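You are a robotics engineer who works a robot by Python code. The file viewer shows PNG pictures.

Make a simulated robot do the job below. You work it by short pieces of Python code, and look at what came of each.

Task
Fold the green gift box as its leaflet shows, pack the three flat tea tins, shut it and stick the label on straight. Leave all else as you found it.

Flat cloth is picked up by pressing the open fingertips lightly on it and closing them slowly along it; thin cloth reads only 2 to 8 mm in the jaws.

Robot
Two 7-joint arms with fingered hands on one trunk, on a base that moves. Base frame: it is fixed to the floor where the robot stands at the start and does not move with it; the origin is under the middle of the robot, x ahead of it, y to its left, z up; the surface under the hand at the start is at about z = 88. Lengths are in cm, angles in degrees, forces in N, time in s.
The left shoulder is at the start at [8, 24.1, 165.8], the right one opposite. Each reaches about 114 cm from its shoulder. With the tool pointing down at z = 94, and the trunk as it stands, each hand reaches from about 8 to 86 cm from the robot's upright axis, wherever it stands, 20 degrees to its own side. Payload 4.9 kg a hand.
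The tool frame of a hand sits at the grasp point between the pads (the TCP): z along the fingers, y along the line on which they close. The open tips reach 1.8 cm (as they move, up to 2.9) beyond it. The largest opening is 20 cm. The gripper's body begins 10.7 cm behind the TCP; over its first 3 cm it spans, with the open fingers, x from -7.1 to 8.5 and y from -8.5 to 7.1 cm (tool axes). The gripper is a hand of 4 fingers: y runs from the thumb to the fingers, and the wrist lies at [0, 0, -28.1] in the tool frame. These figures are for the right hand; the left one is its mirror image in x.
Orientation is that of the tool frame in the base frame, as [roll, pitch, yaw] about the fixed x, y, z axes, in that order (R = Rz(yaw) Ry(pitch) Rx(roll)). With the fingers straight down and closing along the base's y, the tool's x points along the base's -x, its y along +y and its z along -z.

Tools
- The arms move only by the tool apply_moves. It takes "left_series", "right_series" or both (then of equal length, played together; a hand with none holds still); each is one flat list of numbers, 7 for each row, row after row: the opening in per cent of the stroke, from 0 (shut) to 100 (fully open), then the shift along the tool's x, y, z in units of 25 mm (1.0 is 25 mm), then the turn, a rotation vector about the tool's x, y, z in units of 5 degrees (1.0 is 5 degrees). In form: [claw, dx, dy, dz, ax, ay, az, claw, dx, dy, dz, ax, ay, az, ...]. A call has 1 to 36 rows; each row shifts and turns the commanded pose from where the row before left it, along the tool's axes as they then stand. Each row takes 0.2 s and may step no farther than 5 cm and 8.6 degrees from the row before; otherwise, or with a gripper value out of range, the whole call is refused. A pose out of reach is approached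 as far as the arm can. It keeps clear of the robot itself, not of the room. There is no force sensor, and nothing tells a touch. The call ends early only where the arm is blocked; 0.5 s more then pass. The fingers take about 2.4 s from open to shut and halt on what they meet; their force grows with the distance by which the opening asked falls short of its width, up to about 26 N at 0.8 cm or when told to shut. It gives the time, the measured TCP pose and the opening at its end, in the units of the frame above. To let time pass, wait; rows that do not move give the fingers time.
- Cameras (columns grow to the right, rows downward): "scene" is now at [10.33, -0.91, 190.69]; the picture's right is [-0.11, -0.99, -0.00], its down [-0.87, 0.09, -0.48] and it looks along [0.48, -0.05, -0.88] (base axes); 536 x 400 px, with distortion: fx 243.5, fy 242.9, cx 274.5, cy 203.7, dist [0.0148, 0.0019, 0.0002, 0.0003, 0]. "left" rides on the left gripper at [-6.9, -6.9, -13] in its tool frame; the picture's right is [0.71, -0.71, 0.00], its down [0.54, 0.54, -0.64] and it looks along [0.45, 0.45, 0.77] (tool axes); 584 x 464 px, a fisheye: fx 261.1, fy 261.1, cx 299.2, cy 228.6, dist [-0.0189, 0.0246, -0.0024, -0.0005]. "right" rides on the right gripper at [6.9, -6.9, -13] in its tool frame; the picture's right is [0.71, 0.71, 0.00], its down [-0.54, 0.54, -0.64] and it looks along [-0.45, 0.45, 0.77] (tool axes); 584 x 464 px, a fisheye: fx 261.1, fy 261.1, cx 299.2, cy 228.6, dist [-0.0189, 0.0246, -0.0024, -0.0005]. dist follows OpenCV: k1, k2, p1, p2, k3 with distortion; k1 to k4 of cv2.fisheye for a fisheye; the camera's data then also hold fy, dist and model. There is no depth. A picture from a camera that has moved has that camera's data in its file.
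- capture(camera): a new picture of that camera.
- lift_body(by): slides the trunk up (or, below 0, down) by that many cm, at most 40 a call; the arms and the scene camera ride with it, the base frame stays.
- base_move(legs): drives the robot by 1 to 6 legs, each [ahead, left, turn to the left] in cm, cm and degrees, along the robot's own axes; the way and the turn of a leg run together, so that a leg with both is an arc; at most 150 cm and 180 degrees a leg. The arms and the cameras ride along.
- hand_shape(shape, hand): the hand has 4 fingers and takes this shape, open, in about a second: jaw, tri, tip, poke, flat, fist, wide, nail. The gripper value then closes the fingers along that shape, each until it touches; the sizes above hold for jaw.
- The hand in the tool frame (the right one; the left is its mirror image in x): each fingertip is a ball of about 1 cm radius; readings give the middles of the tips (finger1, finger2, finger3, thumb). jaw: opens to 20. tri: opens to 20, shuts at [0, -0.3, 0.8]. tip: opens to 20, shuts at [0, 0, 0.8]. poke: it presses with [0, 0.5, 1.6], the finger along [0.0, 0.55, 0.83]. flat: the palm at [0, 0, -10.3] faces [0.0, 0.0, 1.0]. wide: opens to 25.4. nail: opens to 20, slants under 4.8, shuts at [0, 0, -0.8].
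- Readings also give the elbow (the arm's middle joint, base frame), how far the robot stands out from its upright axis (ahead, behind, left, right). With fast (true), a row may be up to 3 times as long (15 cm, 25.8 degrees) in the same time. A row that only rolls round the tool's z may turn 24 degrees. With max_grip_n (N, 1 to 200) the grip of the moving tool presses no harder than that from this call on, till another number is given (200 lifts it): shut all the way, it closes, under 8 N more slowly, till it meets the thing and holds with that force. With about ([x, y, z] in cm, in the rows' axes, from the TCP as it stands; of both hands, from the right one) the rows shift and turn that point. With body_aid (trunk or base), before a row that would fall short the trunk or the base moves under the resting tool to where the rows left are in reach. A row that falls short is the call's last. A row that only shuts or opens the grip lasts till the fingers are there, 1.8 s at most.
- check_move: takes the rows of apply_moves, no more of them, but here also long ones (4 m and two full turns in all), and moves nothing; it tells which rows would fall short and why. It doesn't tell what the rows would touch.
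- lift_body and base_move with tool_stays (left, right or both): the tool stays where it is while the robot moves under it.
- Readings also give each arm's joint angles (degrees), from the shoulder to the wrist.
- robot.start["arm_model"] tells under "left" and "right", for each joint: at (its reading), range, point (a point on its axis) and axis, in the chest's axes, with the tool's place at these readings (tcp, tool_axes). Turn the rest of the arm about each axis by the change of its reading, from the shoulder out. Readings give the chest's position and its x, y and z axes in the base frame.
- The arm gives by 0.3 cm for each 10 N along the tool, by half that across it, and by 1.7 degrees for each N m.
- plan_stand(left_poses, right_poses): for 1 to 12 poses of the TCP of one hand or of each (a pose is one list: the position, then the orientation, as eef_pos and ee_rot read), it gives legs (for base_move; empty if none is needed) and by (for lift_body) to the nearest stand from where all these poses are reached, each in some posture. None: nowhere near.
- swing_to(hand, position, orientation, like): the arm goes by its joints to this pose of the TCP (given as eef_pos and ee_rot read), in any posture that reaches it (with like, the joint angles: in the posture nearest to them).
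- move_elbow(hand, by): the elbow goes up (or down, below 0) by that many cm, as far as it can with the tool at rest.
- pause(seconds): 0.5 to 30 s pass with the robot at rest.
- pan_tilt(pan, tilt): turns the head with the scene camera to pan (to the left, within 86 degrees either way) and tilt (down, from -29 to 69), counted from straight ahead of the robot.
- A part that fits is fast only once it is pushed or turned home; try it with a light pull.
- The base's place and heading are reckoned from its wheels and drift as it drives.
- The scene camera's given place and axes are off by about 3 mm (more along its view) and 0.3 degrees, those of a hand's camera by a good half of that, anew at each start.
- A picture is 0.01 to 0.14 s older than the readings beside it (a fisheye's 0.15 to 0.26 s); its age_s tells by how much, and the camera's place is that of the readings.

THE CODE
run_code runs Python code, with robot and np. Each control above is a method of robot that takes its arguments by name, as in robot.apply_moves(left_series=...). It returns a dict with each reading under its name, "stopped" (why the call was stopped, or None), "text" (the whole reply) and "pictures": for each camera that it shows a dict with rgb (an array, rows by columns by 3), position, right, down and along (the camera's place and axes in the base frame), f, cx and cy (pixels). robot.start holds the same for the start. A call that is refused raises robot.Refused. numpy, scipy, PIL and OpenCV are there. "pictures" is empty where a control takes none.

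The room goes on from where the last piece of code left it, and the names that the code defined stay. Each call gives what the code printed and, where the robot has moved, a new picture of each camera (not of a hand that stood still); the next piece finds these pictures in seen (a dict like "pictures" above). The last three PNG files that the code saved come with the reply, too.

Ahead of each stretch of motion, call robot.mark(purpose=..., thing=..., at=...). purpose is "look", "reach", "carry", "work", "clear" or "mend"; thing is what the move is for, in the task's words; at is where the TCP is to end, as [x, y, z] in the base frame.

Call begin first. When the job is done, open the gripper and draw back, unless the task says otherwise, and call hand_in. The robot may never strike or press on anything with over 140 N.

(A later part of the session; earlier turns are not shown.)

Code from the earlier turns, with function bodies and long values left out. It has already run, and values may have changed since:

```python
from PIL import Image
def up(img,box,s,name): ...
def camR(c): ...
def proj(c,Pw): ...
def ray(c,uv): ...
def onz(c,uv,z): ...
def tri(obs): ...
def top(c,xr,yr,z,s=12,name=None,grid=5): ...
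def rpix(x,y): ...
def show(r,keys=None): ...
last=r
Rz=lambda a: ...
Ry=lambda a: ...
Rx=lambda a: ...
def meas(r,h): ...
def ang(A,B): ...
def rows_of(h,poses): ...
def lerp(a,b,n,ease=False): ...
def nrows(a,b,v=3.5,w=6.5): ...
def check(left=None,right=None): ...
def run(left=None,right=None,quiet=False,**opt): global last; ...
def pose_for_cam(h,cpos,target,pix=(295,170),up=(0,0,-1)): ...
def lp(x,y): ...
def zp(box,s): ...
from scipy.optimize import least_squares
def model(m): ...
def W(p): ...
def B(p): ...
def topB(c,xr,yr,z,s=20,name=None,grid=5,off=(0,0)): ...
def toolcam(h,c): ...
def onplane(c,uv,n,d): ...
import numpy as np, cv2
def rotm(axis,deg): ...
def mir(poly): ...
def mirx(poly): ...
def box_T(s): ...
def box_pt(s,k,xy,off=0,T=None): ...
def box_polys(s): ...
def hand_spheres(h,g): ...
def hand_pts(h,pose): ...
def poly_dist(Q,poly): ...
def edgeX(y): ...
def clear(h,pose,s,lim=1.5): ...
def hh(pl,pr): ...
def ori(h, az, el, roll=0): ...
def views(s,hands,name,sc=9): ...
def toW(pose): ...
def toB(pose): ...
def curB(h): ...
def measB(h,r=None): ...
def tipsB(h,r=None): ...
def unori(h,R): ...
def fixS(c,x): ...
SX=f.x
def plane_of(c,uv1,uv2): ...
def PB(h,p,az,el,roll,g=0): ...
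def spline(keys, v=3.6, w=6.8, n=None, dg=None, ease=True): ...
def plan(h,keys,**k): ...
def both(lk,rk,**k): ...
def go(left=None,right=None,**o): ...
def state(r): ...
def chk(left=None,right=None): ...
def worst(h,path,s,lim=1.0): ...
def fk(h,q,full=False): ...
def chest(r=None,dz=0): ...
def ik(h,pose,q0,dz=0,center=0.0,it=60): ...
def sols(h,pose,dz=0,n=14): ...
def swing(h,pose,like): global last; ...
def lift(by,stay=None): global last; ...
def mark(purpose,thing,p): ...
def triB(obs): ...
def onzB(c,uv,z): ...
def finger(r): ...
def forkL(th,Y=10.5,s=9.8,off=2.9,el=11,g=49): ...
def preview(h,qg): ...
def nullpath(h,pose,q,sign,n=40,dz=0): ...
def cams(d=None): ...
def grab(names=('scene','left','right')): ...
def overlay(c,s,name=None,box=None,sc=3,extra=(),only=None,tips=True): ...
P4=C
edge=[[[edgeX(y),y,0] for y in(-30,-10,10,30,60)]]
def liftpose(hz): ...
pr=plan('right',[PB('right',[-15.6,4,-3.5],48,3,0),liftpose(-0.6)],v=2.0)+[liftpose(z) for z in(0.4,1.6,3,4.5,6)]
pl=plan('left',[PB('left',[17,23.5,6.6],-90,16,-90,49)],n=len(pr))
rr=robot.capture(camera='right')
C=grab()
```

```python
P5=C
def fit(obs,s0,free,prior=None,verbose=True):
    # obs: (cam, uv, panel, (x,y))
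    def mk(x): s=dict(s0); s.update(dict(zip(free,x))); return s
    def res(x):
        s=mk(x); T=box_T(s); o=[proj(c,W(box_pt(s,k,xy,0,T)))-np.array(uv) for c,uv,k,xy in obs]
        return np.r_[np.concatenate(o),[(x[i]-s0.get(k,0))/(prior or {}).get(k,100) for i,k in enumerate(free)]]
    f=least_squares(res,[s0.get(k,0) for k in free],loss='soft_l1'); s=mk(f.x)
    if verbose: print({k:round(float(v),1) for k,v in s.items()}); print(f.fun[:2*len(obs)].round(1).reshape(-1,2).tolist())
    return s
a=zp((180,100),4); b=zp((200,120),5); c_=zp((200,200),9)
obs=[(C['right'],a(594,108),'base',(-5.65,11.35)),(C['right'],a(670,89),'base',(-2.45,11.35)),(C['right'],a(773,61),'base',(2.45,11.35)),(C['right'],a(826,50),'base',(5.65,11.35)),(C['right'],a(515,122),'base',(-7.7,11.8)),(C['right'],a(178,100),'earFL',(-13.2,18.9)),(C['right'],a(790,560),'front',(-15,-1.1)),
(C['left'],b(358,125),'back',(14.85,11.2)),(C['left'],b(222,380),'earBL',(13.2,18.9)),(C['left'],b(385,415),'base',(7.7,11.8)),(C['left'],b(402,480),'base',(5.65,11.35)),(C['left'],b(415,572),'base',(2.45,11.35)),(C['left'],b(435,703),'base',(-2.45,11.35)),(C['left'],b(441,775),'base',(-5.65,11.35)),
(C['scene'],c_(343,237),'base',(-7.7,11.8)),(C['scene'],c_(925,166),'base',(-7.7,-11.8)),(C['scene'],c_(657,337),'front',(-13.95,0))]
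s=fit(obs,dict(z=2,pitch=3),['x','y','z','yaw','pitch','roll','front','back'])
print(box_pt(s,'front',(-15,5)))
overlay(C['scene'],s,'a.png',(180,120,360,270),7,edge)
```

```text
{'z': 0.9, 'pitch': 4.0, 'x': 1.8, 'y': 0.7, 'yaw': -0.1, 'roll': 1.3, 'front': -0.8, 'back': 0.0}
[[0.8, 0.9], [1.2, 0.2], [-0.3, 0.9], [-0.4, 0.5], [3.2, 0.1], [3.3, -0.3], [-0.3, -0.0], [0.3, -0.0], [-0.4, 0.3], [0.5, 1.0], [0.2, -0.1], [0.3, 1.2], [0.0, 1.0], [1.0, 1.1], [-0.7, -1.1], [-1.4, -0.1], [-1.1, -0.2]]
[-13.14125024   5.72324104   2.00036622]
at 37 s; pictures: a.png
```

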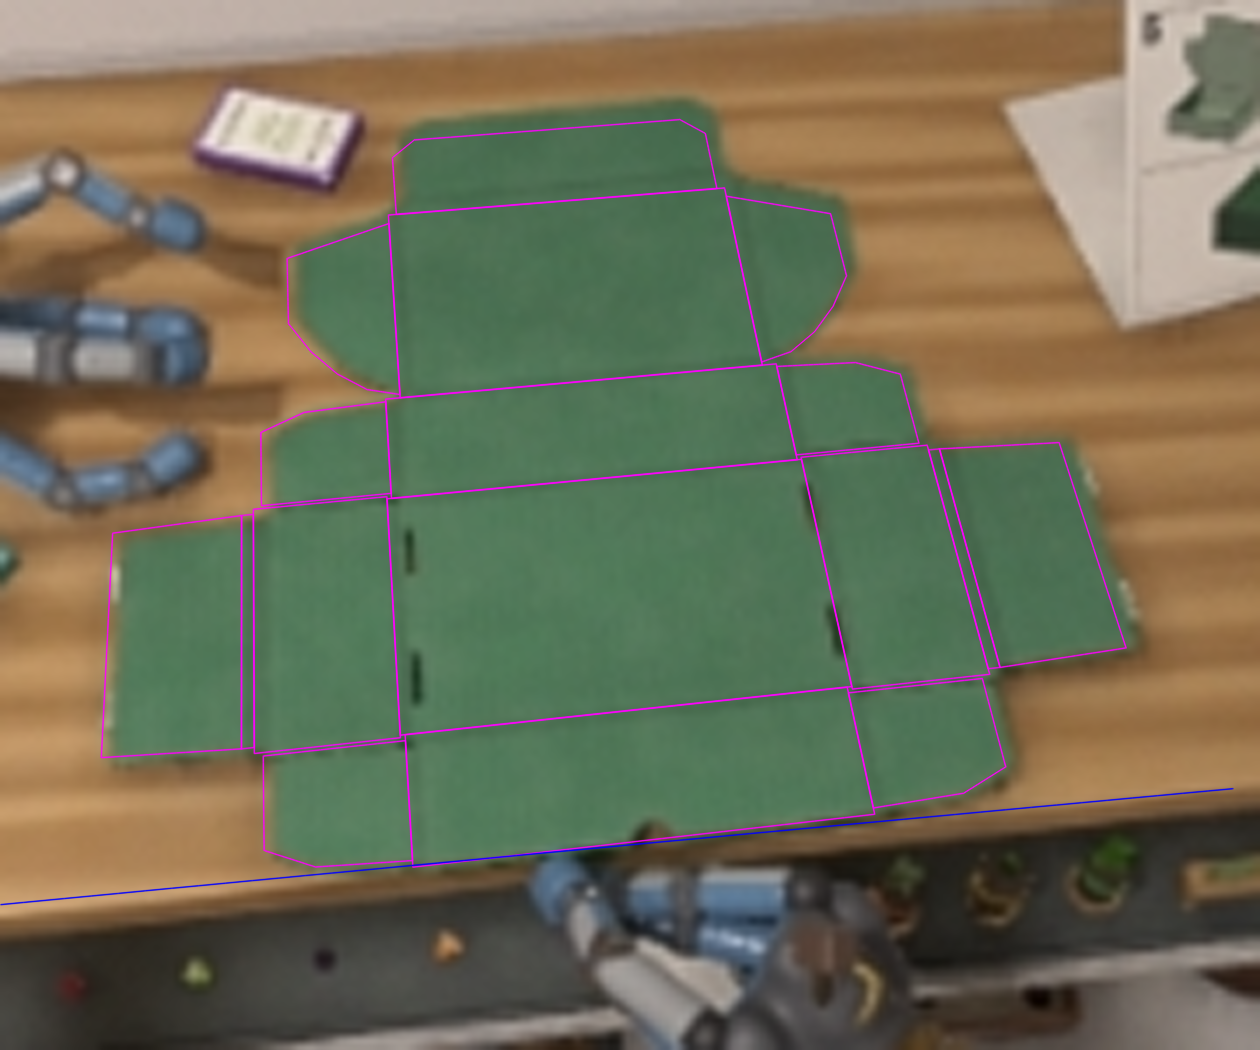

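```python
sc_=zp((180,120),7)
overlay(C['left'],None,'a.png',(200,0,400,200),5)
obs2=obs+[(C['scene'],sc_(848,200),'dustR',(26.8,-17.2)),(C['scene'],sc_(297,256),'dustL',(26.8,17.2)),(C['scene'],sc_(1143,649),'inR',(-7.03,-27.05)),(C['scene'],sc_(1075,438),'inR',(7.03,-27.05)),(C['scene'],sc_(109,763),'inL',(-7.03,27.05)),(C['scene'],sc_(120,535),'inL',(7.03,27.05)),(C['left'],(237.5,28),'dustL',(26.8,17.2))]
s=fit(obs2,dict(z=2,pitch=3),['x','y','z','yaw','pitch','roll','front','back','lid'])
print(box_pt(s,'front',(-15,5)),box_pt(s,'tuck',(36.5,0)),box_pt(s,'back',(14.85,0)),box_pt(s,'back',(7.6,0)))
overlay(C['left'],s,'b.png',(200,0,400,330),4)
ct=toolcam('left',C['left'])
up(C['left']['rgb'],(90,120,510,370),3.2,'c.png')
```

```text
{'z': 1.0, 'pitch': 4.4, 'x': 1.7, 'y': 0.6, 'yaw': -0.4, 'roll': 0.6, 'front': -1.3, 'back': 0.4, 'lid': 4.0}
[[0.8, 1.0], [1.4, 0.5], [0.2, 1.5], [0.1, 1.2], [3.1, 0.2], [3.0, 0.3], [-0.4, -0.4], [0.7, 0.3], [-0.7, -0.3], [0.7, 1.0], [0.4, -0.2], [0.7, 1.2], [0.5, 1.0], [1.5, 1.2], [-0.4, -1.0], [-0.9, -0.1], [-0.8, 0.0], [-1.6, 0.5], [-1.2, -0.7], [-1.7, -0.2], [-1.5, 0.5], [-0.8, -0.6], [-0.5, 0.0], [0.0, 0.7]]
[-13.27638514   5.66449949   2.13441213] [3.81130020e+01 3.13280331e-01 2.41704378e-02] [1.64635819e+01 4.71096660e-01 1.00053113e-02] [9.23105635 0.51819879 0.51086048]
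at 37 s; pictures: a.png, b.png, c.png
```

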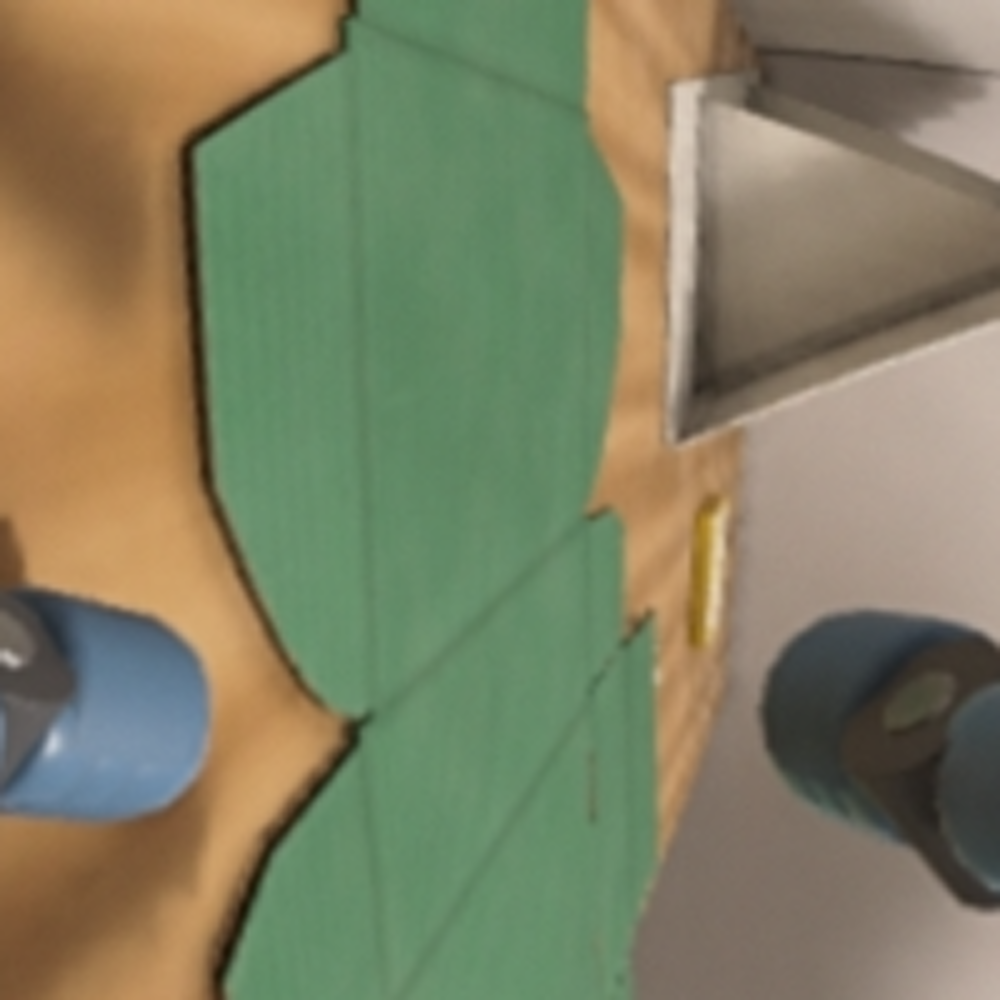

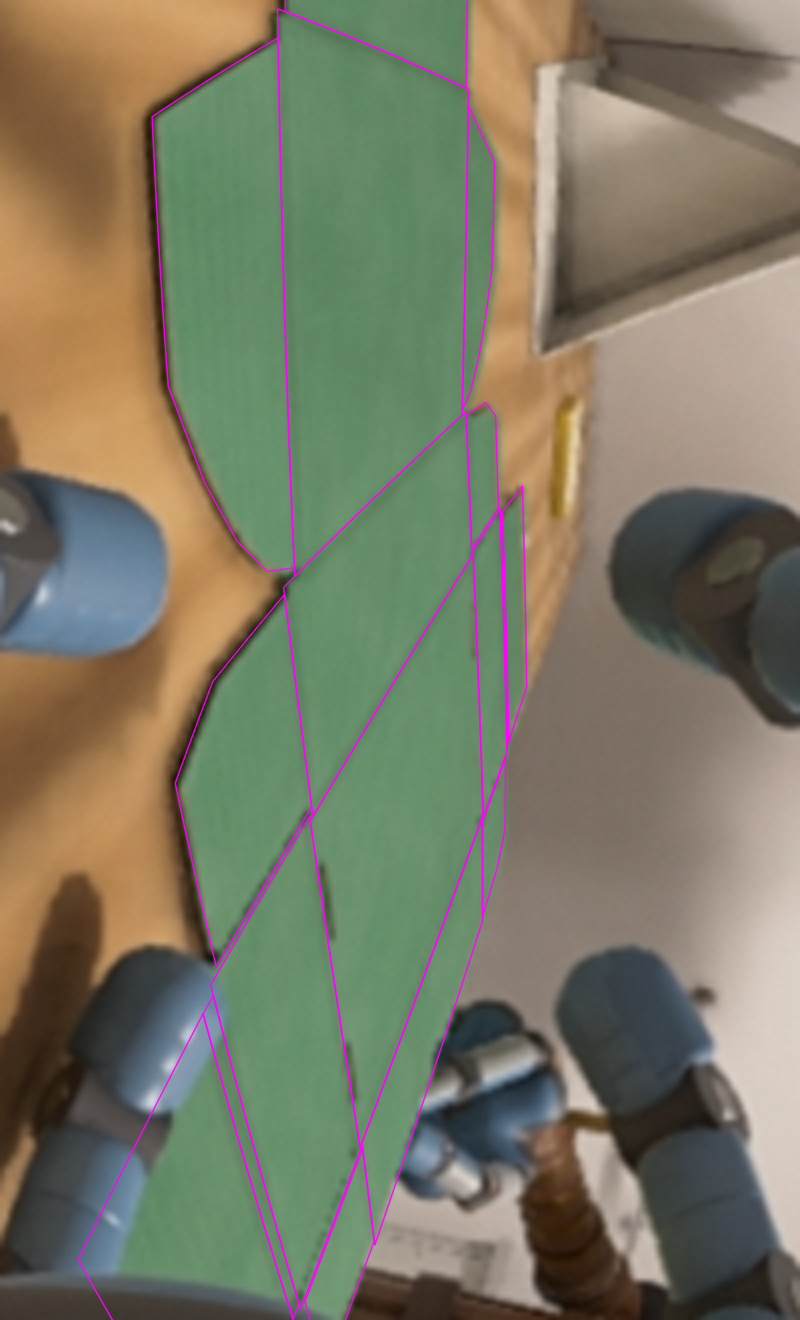

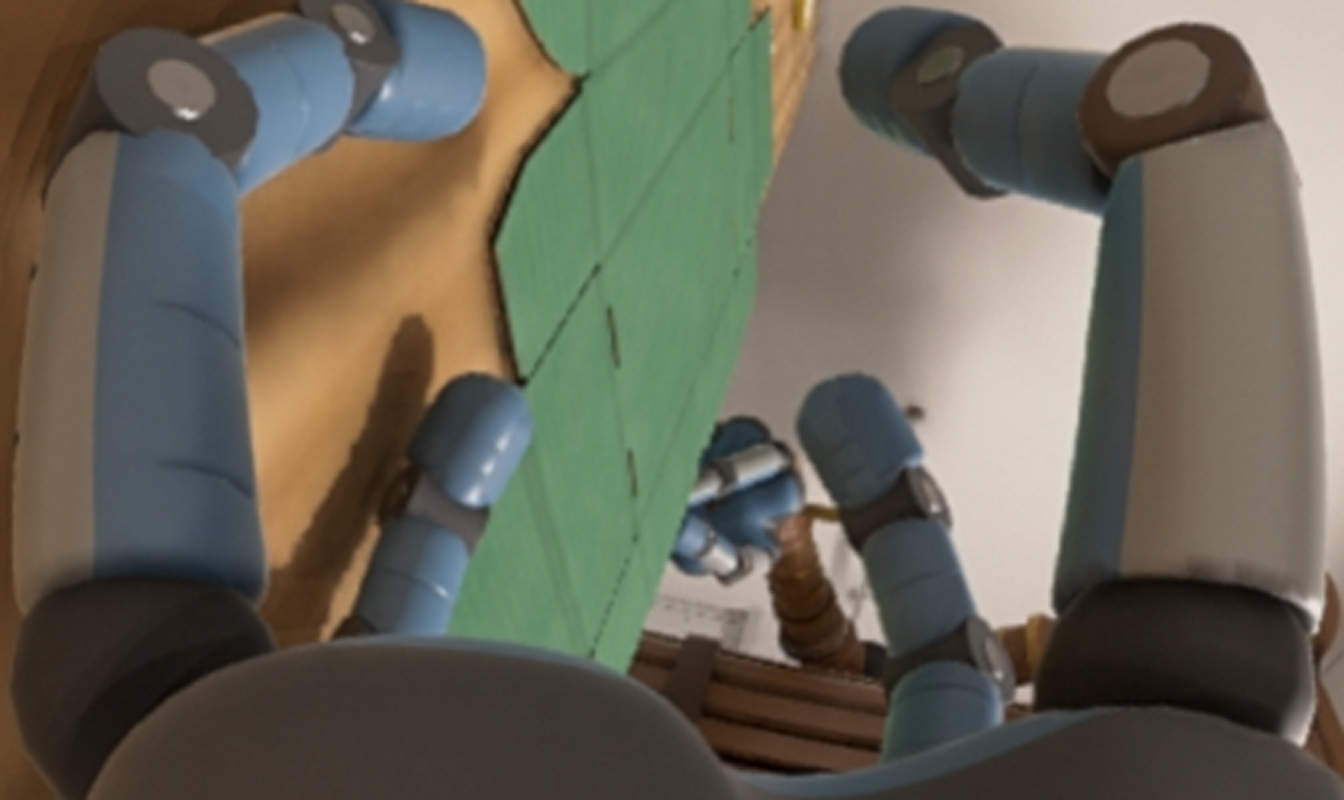

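```python
c_=zp((90,120),3.2)
print(onplane(ct,c_(1158,82),[1,0,0],-1.2).round(2),onplane(ct,c_(938,66),[1,0,0],-1.0).round(2),onplane(ct,c_(180,87),[0,1,0],-1.2).round(2),onplane(ct,c_(352,20),[0,1,0],-1.0).round(2))
print(onplane(ct,c_(987,652),[0,1,0],-1.2).round(2),onplane(ct,c_(927,495),[0,1,0],-1.0).round(2))
# table edge from the scene picture: top/front boundary
im=topB(P4['scene'],(-18,-8),(-60,60),0,12,None,0).astype(float).mean(2)
for y in(50,30,24,-24,-30,-50):
    col=im[:,int((60-y)*12)-10:int((60-y)*12)+10].mean(1); print(y,[int(v) for v in col[36:96:4]],'from X=-11 step -1/3')
```

```text
[-1.2  -8.76 -5.31] [-1.   -6.79 -1.33] [-8.69 -1.2  -5.32] [-7.84 -1.   -1.04]
[ 7.89 -1.2  -5.31] [ 7.26 -1.   -1.31]
50 [141, 122, 95, 64, 44, 34, 33, 34, 34, 34, 32, 29, 26, 25, 23] from X=-11 step -1/3
30 [146, 153, 160, 156, 126, 98, 89, 75, 45, 39, 41, 42, 42, 43, 46] from X=-11 step -1/3
24 [133, 139, 147, 155, 144, 102, 87, 87, 54, 41, 44, 45, 44, 44, 48] from X=-11 step -1/3
-24 [123, 126, 129, 131, 132, 134, 137, 134, 106, 91, 89, 59, 31, 31, 37] from X=-11 step -1/3
-30 [117, 123, 125, 127, 127, 129, 132, 132, 114, 94, 88, 74, 49, 36, 37] from X=-11 step -1/3
-50 [96, 92, 90, 90, 91, 91, 91, 96, 103, 99, 83, 73, 72, 75, 77] from X=-11 step -1/3
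at 37 s; pictures: none, as the robot has not moved
```

```python
def edgeX(y): return -13.0+0.024*y
edge=[[[edgeX(y),y,0] for y in(-30,-10,10,30,60)]]
def finger(r):
    rs=[1.0,5.25,11]
    return np.array([[5.8,-10.9],[np.interp(r,rs,[5.0,8.4,9.4]),np.interp(r,rs,[-4.8,-5.3,-5.8])],[np.interp(r,rs,[2.6,7.2,10.8]),np.interp(r,rs,[-1.6,-1.3,-1.9])],[r,0.8]])
def tip_local(h,i,g):
    r_=1+g/10; sx=1 if h=='right' else -1
    return np.array([[sx*r_,0,.8],[0,r_,.8],[-sx*r_,0,.8],[0,-r_,.8]][i])
def at(h,fing,p,az,el,roll,g):
    R=ori(h,az,el,roll); t=np.mean([tip_local(h,i,g) for i in fing],0)
    return [np.array(p,float)-R@t,R,g]
Lover=at('left',(0,1),[17,7.5,2.6],-90,45,-90,43); print(Lover[0])
Lover[2]=49
pl=plan('left',[PB('left',[17,15,7.6],-90,30,-90,49),Lover],n=12)
pr=plan('right',[PB('right',[-15.8,4.4,0.8],48,3,0,0),PB('right',[-18,4,-0.6],47,2,0,0),PB('right',[-25.5,1,0.1],45,0,0,20)],n=12)
print(worst('left',pl,dict(x=1.7,y=.5),2)); 
mark('mend','green gift box: free the finger, set the blank down',[-25.5,1,0.1])
r=go(pl,pr); print(tipsB('left'),r['right_fingertips'])
C=grab(); overlay(C['scene'],dict(x=1.7,y=.5),'a.png',(180,120,360,270),7,edge); overlay(C['right'],dict(x=1.7,y=.5),'b.png',(200,30,584,290),3.6,edge)
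```

```text
[17.          5.41568542  5.81568542]
{'table': (1.16, 37, 0), 'back': (1.14, 27, 11), 'lid': (1.14, 41, 11), 'dustL': (1.97, 40, 9)}
t 40.2 stopped None chest z 145.77
left [17.12  5.52  5.65] [-90.   44.8 -89.8] gap 9.84 err [ 0.12  0.1  -0.17] 0.3 elbow [-23.  37.  19.] q [27.2, 27.2, -42.6, 84.1, 60.9, -87.7, 157.4]
right [-25.34   1.1    0.11] [45.2  0.1  0.2] gap 4.02 err [0.16 0.1  0.01] 0.3 elbow [-77. -15.  26.] q [5.5, -50.7, -0.3, 107.5, 113.2, -58.7, 5.2]
[[21.32  7.87  2.13]
 [12.87  7.93  2.1 ]
 [13.01  2.04  8.03]
 [21.29  2.07  7.99]] [[3.04, 0.05, 0.8], [-0.05, 2.95, 0.79], [-2.94, 0.08, 0.8], [0.09, -2.98, 0.78]]
at 40 s; pictures: scene, right, left, a.png, b.png
```

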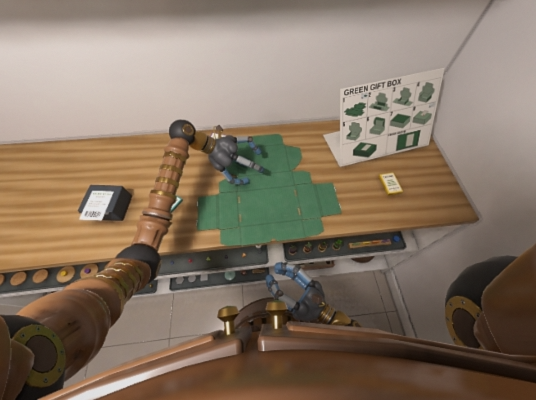

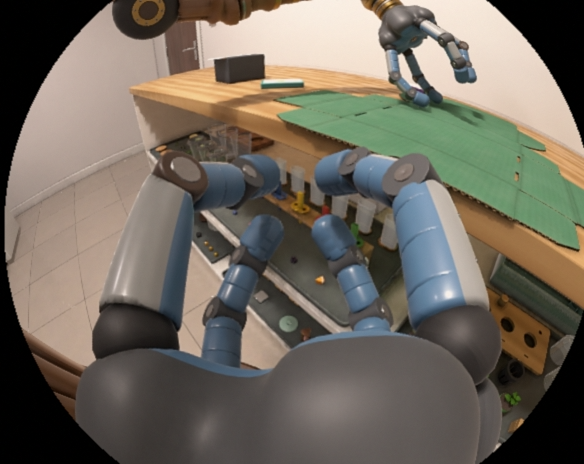

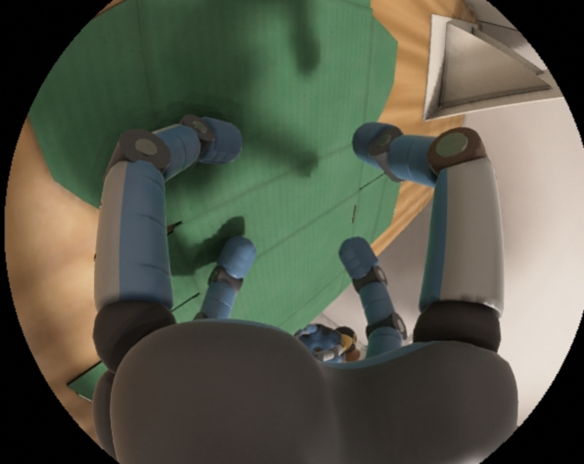

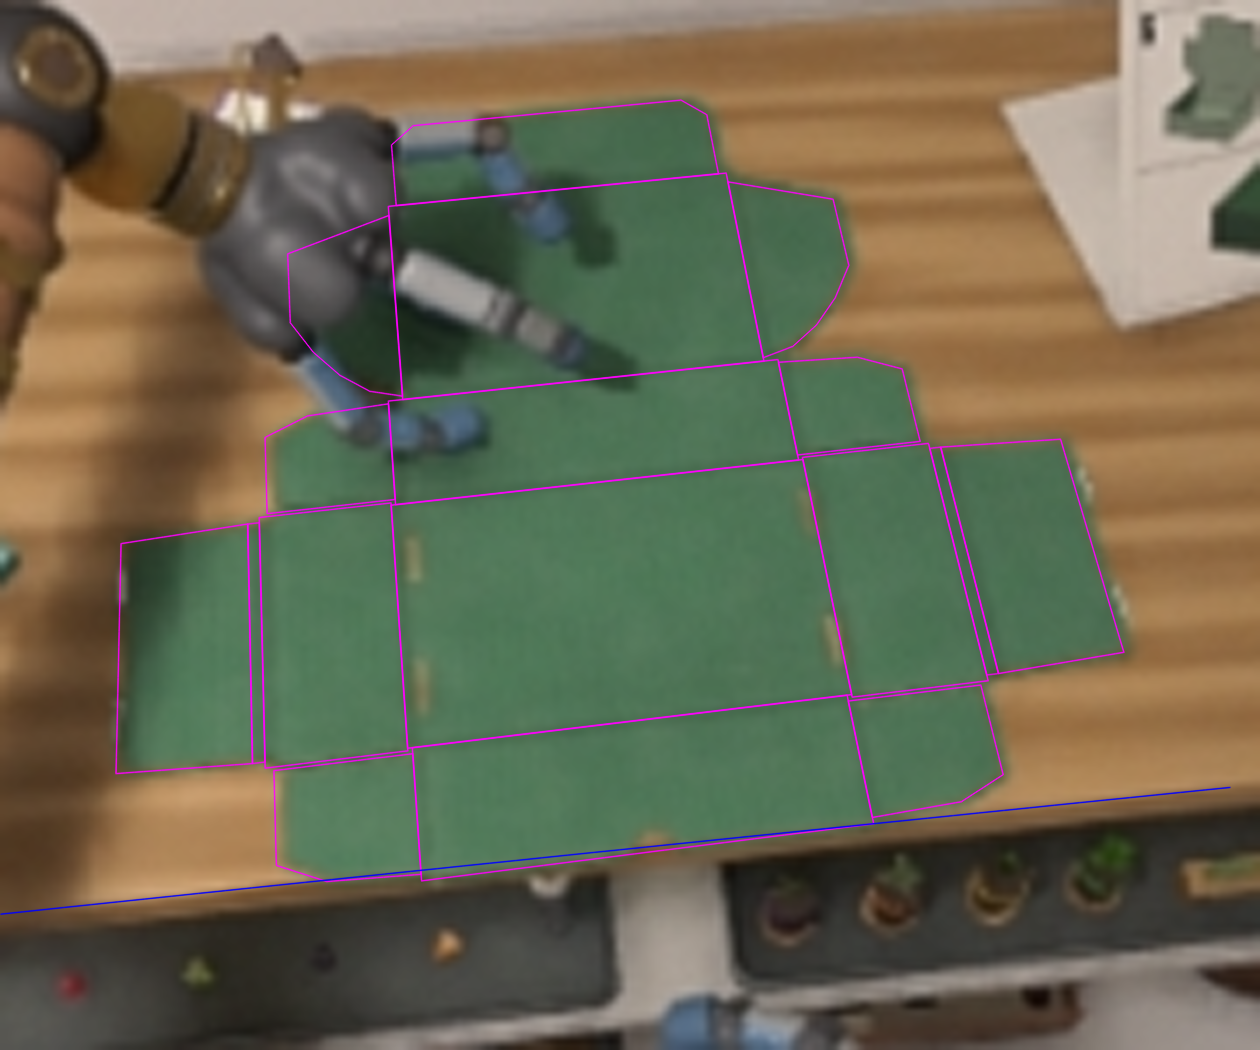

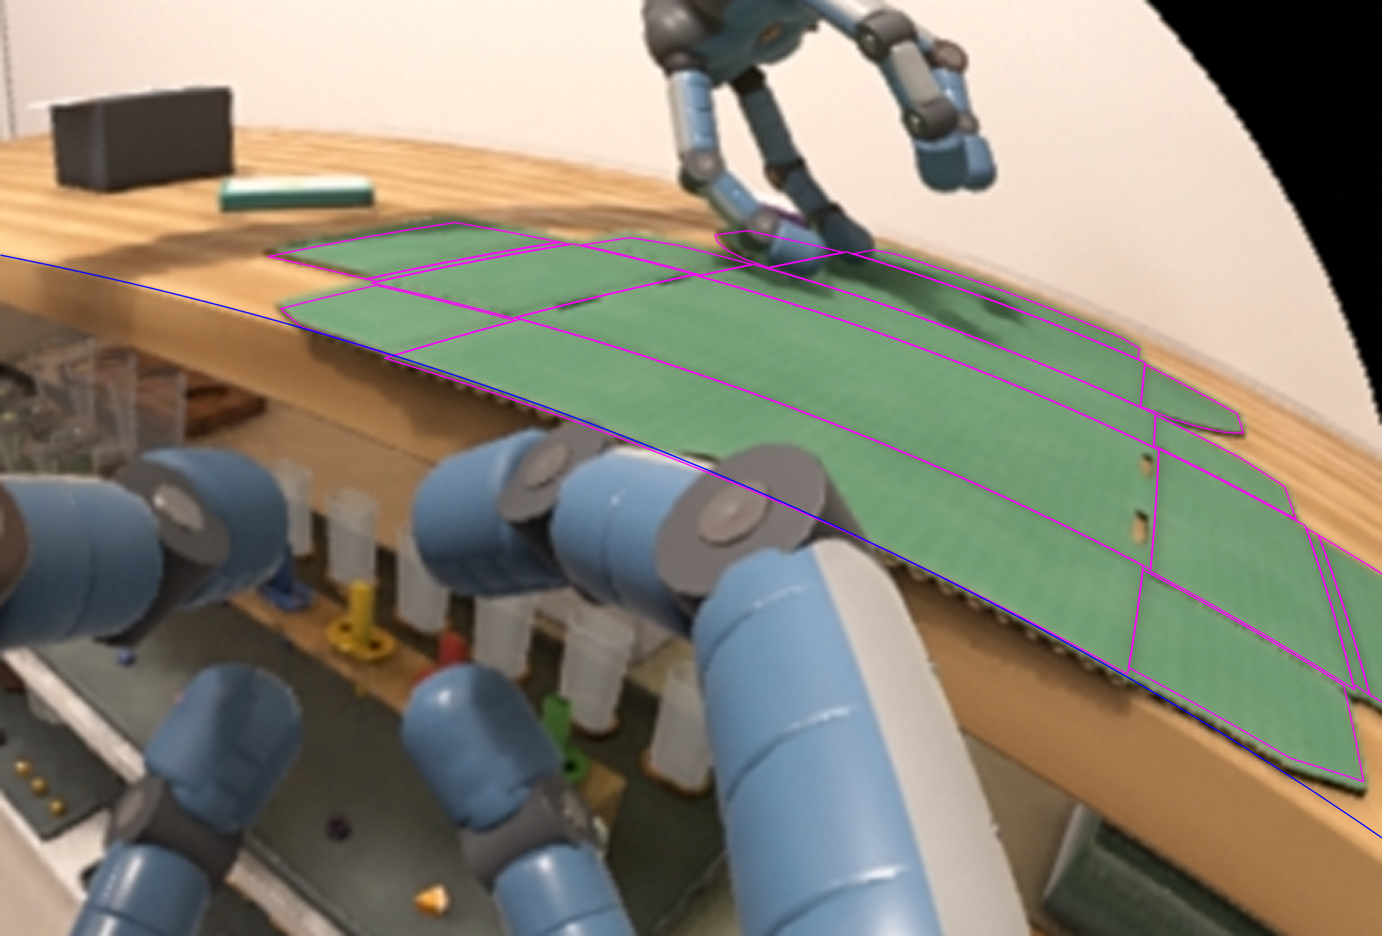

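```python
L0_=curB('left')
def sh(po,d,g=None): return [po[0]+np.array(d,float),po[1],po[2] if g is None else g]
pl=[sh(L0_,[0,0,-0.8]),sh(L0_,[0,0,-1.45]),sh(L0_,[0,0,-1.65]),sh(L0_,[-0.3,0,-1.65])]+[sh(L0_,[-x,0,-1.65]) for x in(1.0,2,3.2,4.4,5.5,6.5,7.2,7.5)]
mark('carry','green gift box: draw the blank to the edge',pl[-1][0])
r=go(pl); print(tipsB('left'),r['left_fingertips'])
C=grab(); overlay(C['scene'],dict(x=-5.5,y=.4),'a.png',(180,135,360,285),7,edge); overlay(C['right'],dict(x=-5.5,y=.4),'b.png',(200,60,584,320),3.6,edge)
```

```text
t 43.0 stopped None chest z 145.69
left [9.69 5.43 4.84] [-89.5  45.2 -89. ] gap 9.79 err [0.19 0.02 0.67] 0.7 elbow [-30.  35.  16.] q [33.5, 16.6, -44.8, 96.6, 54.9, -92.2, 157.6]
right [-25.38   1.11   0.15] [45.2  0.1  0.2] gap 4.05 err [0.12 0.11 0.05] 0.3 elbow [-77. -15.  26.] q [5.5, -50.7, -0.4, 107.4, 113.1, -58.7, 5.3]
[[13.72  7.83  1.4 ]
 [ 5.54  7.79  1.35]
 [ 5.55  1.94  7.15]
 [13.83  1.97  7.2 ]] [[-5.77, 0.13, 0.78], [0.07, 5.86, 0.79], [5.83, -0.04, 0.79], [-0.07, -5.84, 0.79]]
at 43 s; pictures: scene, left, a.png, b.png
```

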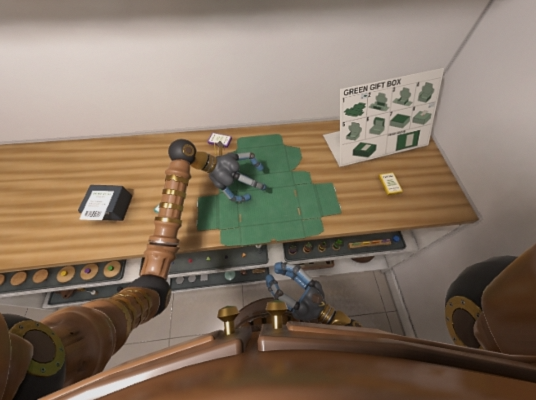

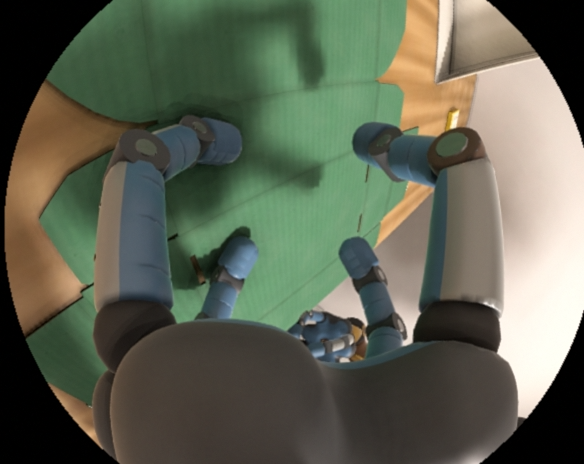

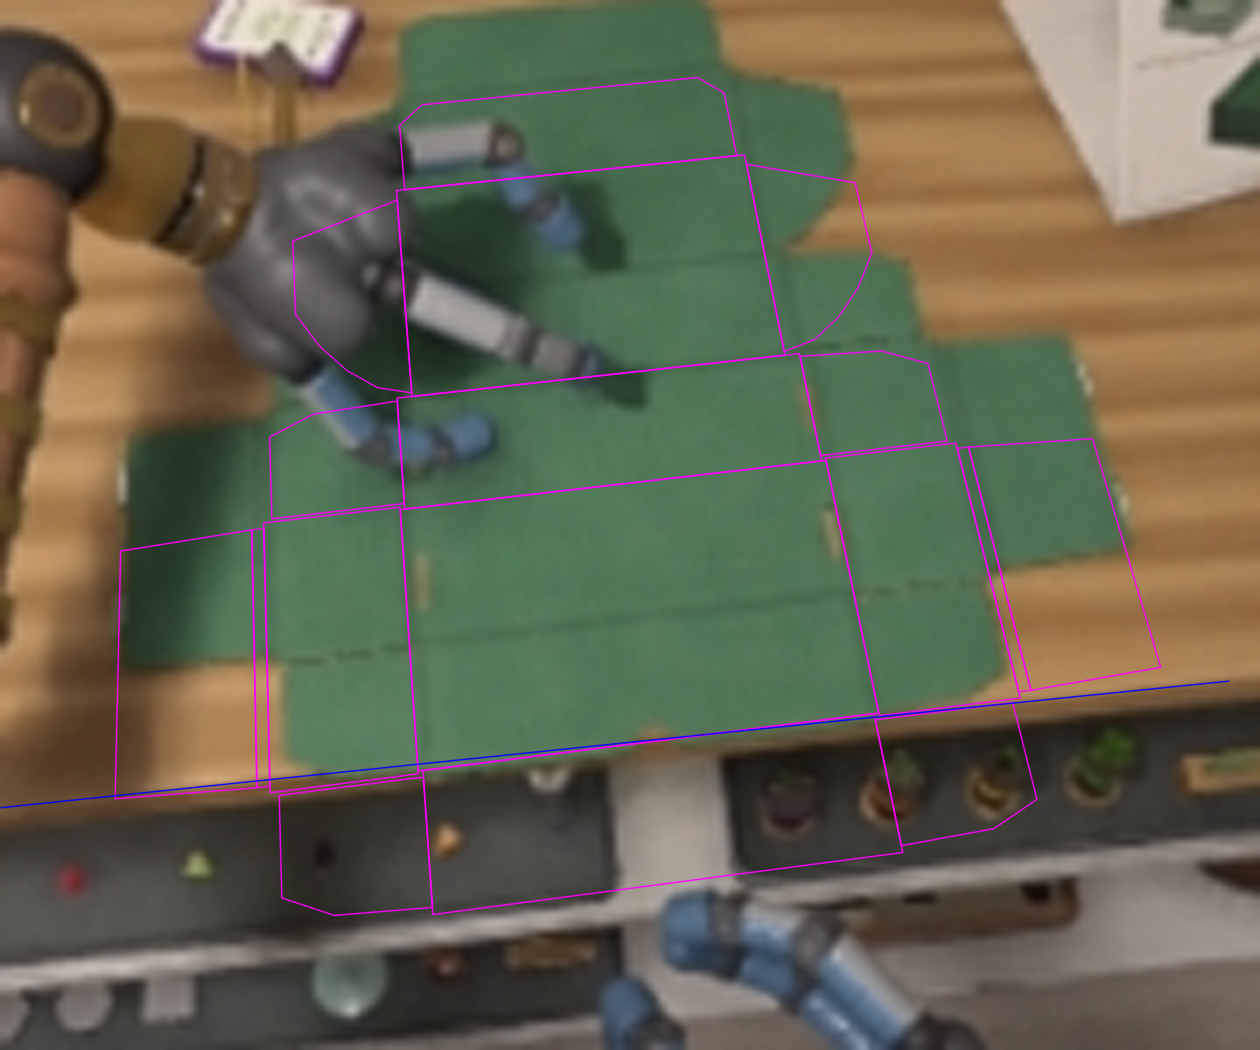

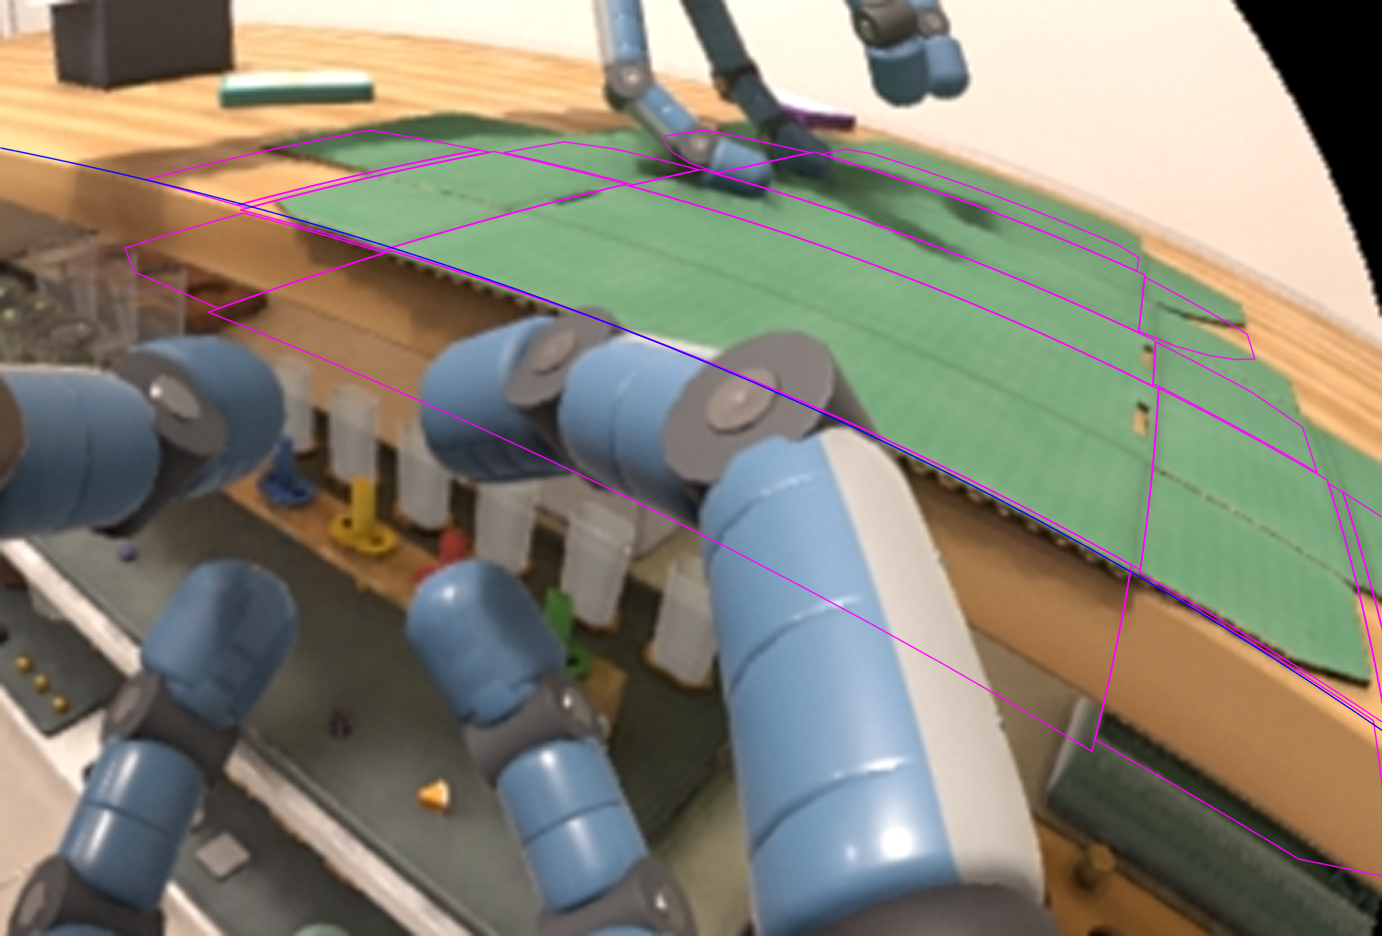

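```python
P6=C
up(C['right']['rgb'],(355,55,455,130),13,'a.png')
p,R,_=measB('left'); cr=dict(C['right'])
def in_tool(c,h):
    p,R=meas(last,h); d=dict(c); d['position']=R.T@(c['position']-p)
    for k in('right','down','along'): d[k]=R.T@c[k]
    return d
cl=in_tool(cr,'left'); print(cl['position'])
z=zp((200,60),3.6)
for nm,uv in(('dip',z(699,145)),('pip',z(628,78))):
    for off in(1.0,-1.0): print(nm,off,onplane(cl,uv,[1,0,0],off).round(2))
print('tip px',(proj(cr,W(tipsB('left')))-[355,55]+.5)*13)
up(C['left']['rgb'],(165,95,285,185),11,'b.png'); up(C['left']['rgb'],(180,215,280,325),10,'c.png')
```

```text
[40.9264305  21.67560066  5.73530496]
dip 1.0 [ 1.    7.58 -1.28]
dip -1.0 [-1.    6.87 -1.63]
pip 1.0 [ 1.    8.61 -5.42]
pip -1.0 [-1.    7.95 -5.97]
tip px [[ 913.92226627  640.33160345]
 [ 697.8073098   695.71302447]
 [1227.46518352  361.84094953]
 [1376.85434134  360.67420354]]
at 43 s; pictures: a.png, b.png, c.png
```

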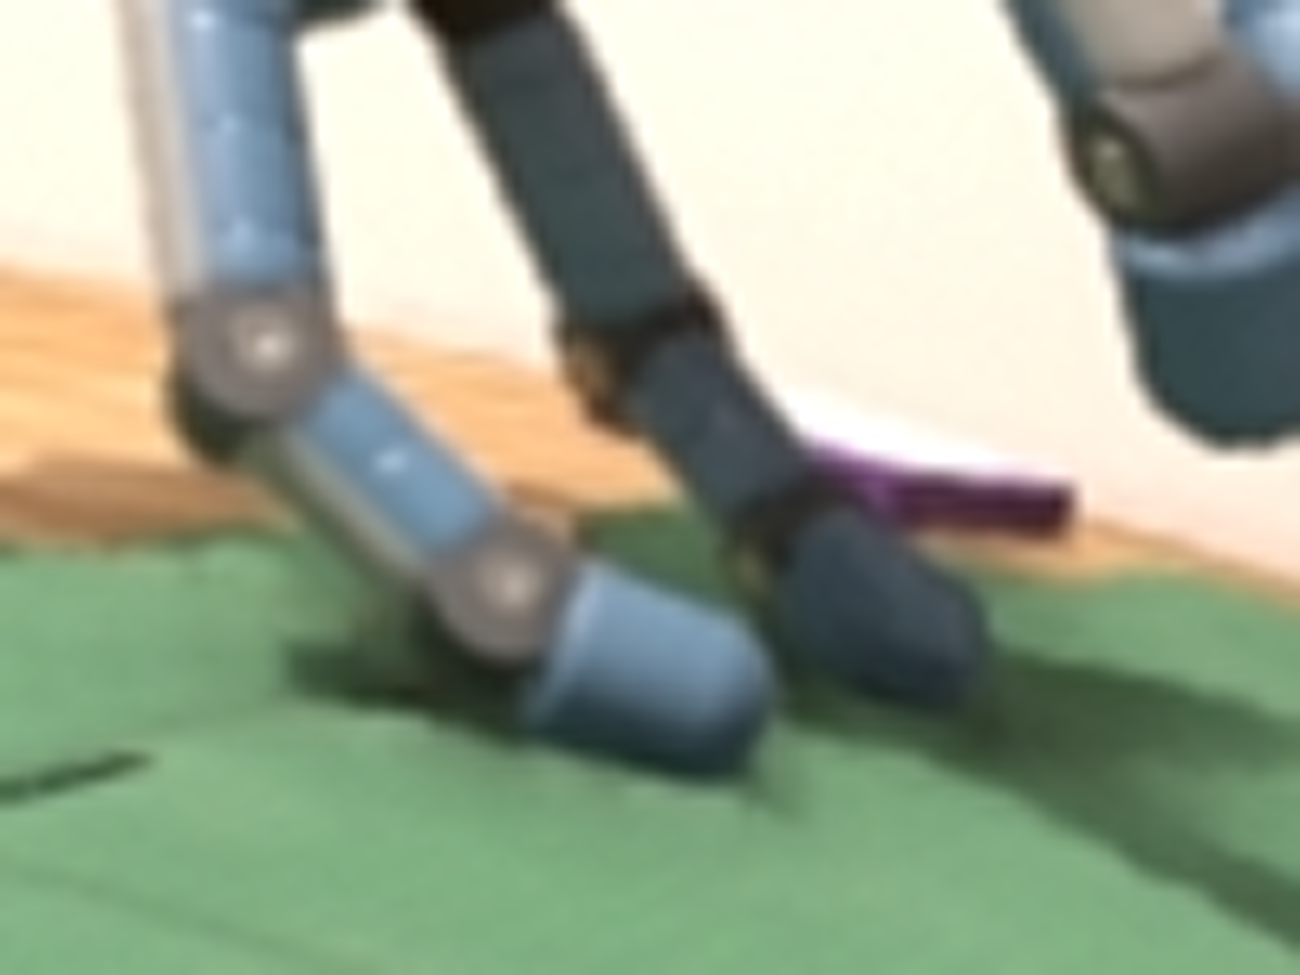

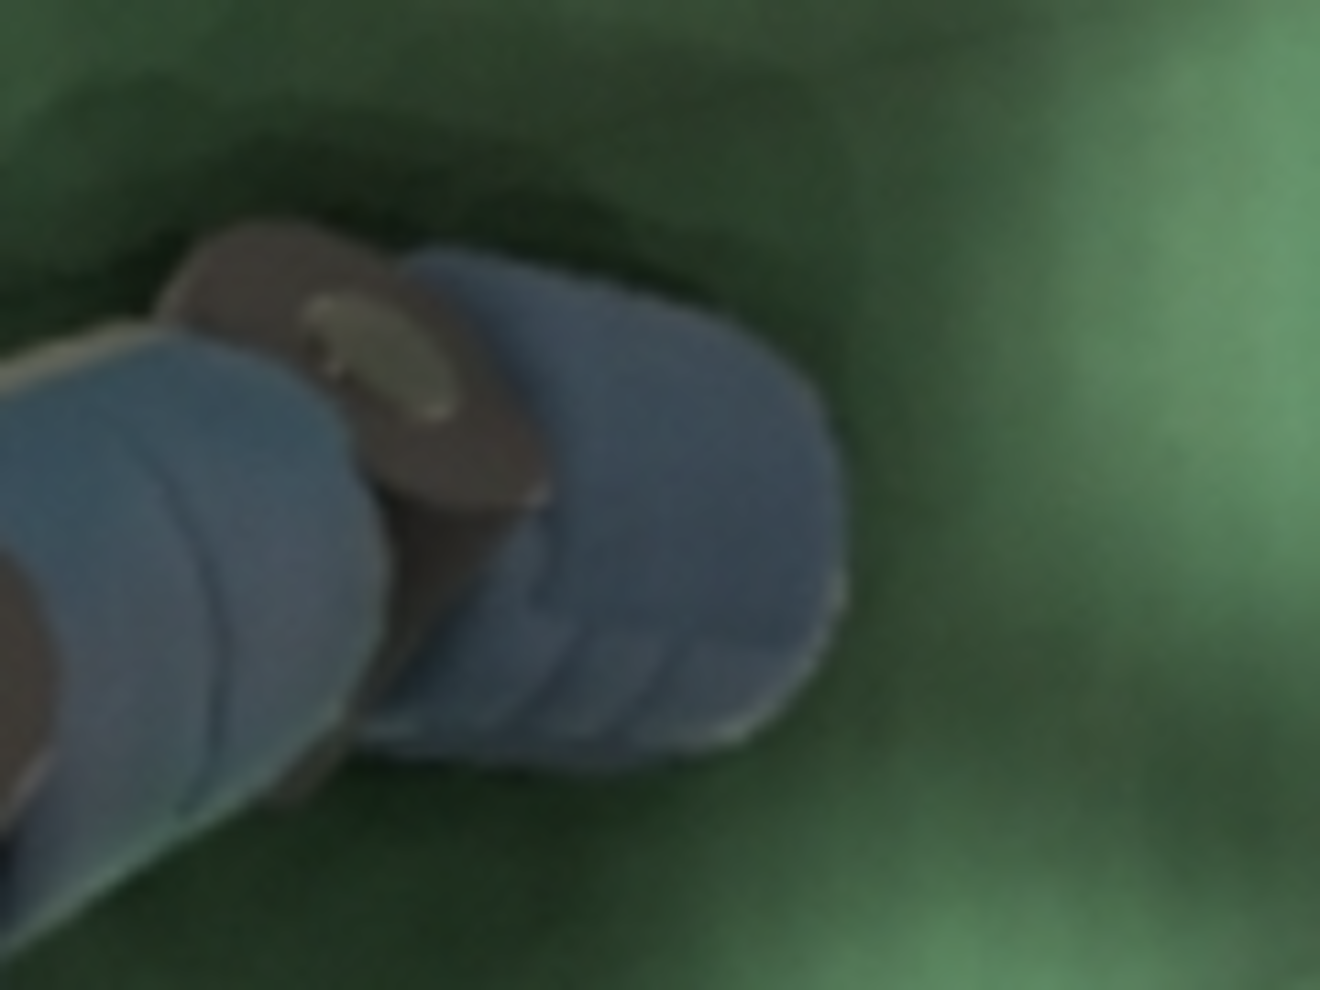

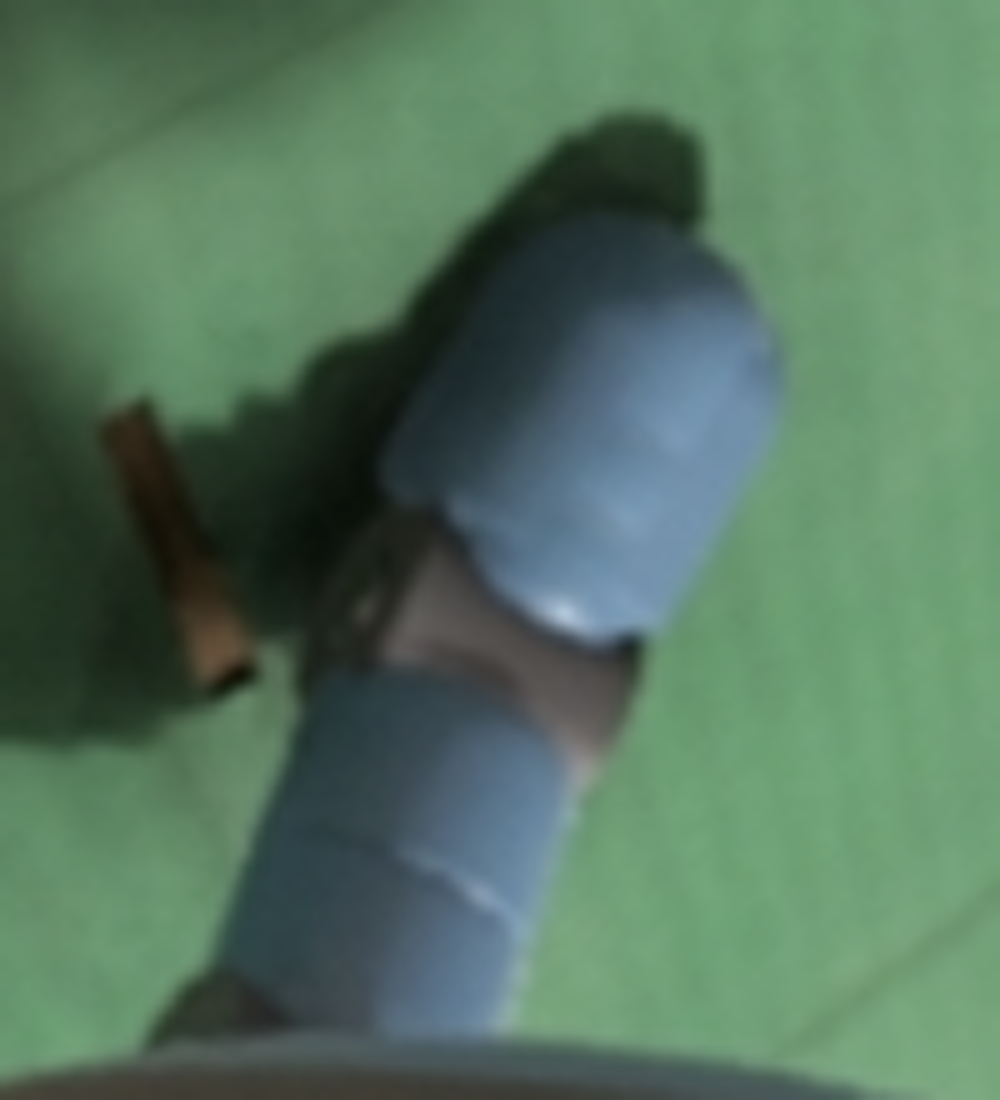

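```python
def track(h,path,dz=0,c=0.0):
    q=np.array(last[h+'_joint angles']); mgs=[]
    for po in path:
        q,e,pts,mg=ik(h,po,q,dz,c); mgs.append((round(mg),round(e,1)))
    print('track',h,'end q',q.round(0),'elbow',pts[3].round(0),'min margin',min(m for m,e in mgs),'max err',max(e for m,e in mgs))
Lp=at('left',(0,1),[11.5,4,1.15],-90,78,-90,90)
pl=plan('left',[at('left',(0,1),[10.2,6.8,3.3],-90,56,-90,62),sh(Lp,[0,0,1.6])],n=9)
pl+=[sh(Lp,[0,0,0.7]),sh(Lp,[0,0,0]),sh(Lp,[0,0,-0.35]),sh(Lp,[-0.3,0,-0.35])]+[sh(Lp,[-x,0,-0.35]) for x in(1.0,2,3.2,4.4,5.5,6.5,7.1,7.3)]
track('left',pl); print(worst('left',pl[:10],dict(x=1.6,y=.4)),min(hh(p,curB('right')) for p in pl))
mark('carry','green gift box: draw the blank to the edge',pl[-1][0])
r=go(pl); print(tipsB('left'),r['left_fingertips'])
C=grab(); overlay(C['scene'],dict(x=-5.5,y=.4),'a.png',(180,135,360,285),7,edge); overlay(C['right'],dict(x=-5.5,y=.4),'b.png',(200,60,584,320),3.6,edge)
```

```text
track left end q [ -12.   17.  -18.   99.   17. -109.  172.] elbow [-29.  24.  16.] min margin 0 max err 0.0
{'base': (0.42, 27, 0), 'back': (0.42, 41, 0), 'table': (0.58, 27, 0), 'lid': (0.69, 41, 9)} 18.9
t 47.6 stopped None chest z 145.85
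left [ 4.41 -2.8   3.49] [-90.4  79.1 -89.9] gap 18.05 err [ 0.21 -0.05  0.44] 1.2 elbow [-28.  24.  17.] q [-11.1, 17.8, -19.8, 99.9, 16.3, -110.2, 172.5]
right [-25.36   1.08   0.13] [45.2 -0.   0.2] gap 4.05 err [0.14 0.08 0.03] 0.3 elbow [-77. -15.  26.] q [5.5, -50.7, -0.4, 107.5, 113.1, -58.6, 5.3]
[[11.51  3.94  1.45]
 [-2.71  4.05  1.34]
 [-2.6  -9.83  4.03]
 [11.42 -9.92  4.  ]] [[-9.98, 0.01, 0.71], [0.07, 10.07, 0.82], [9.9, -0.08, 0.81], [-0.03, -9.97, 0.84]]
at 48 s; pictures: scene, left, a.png, b.png
```

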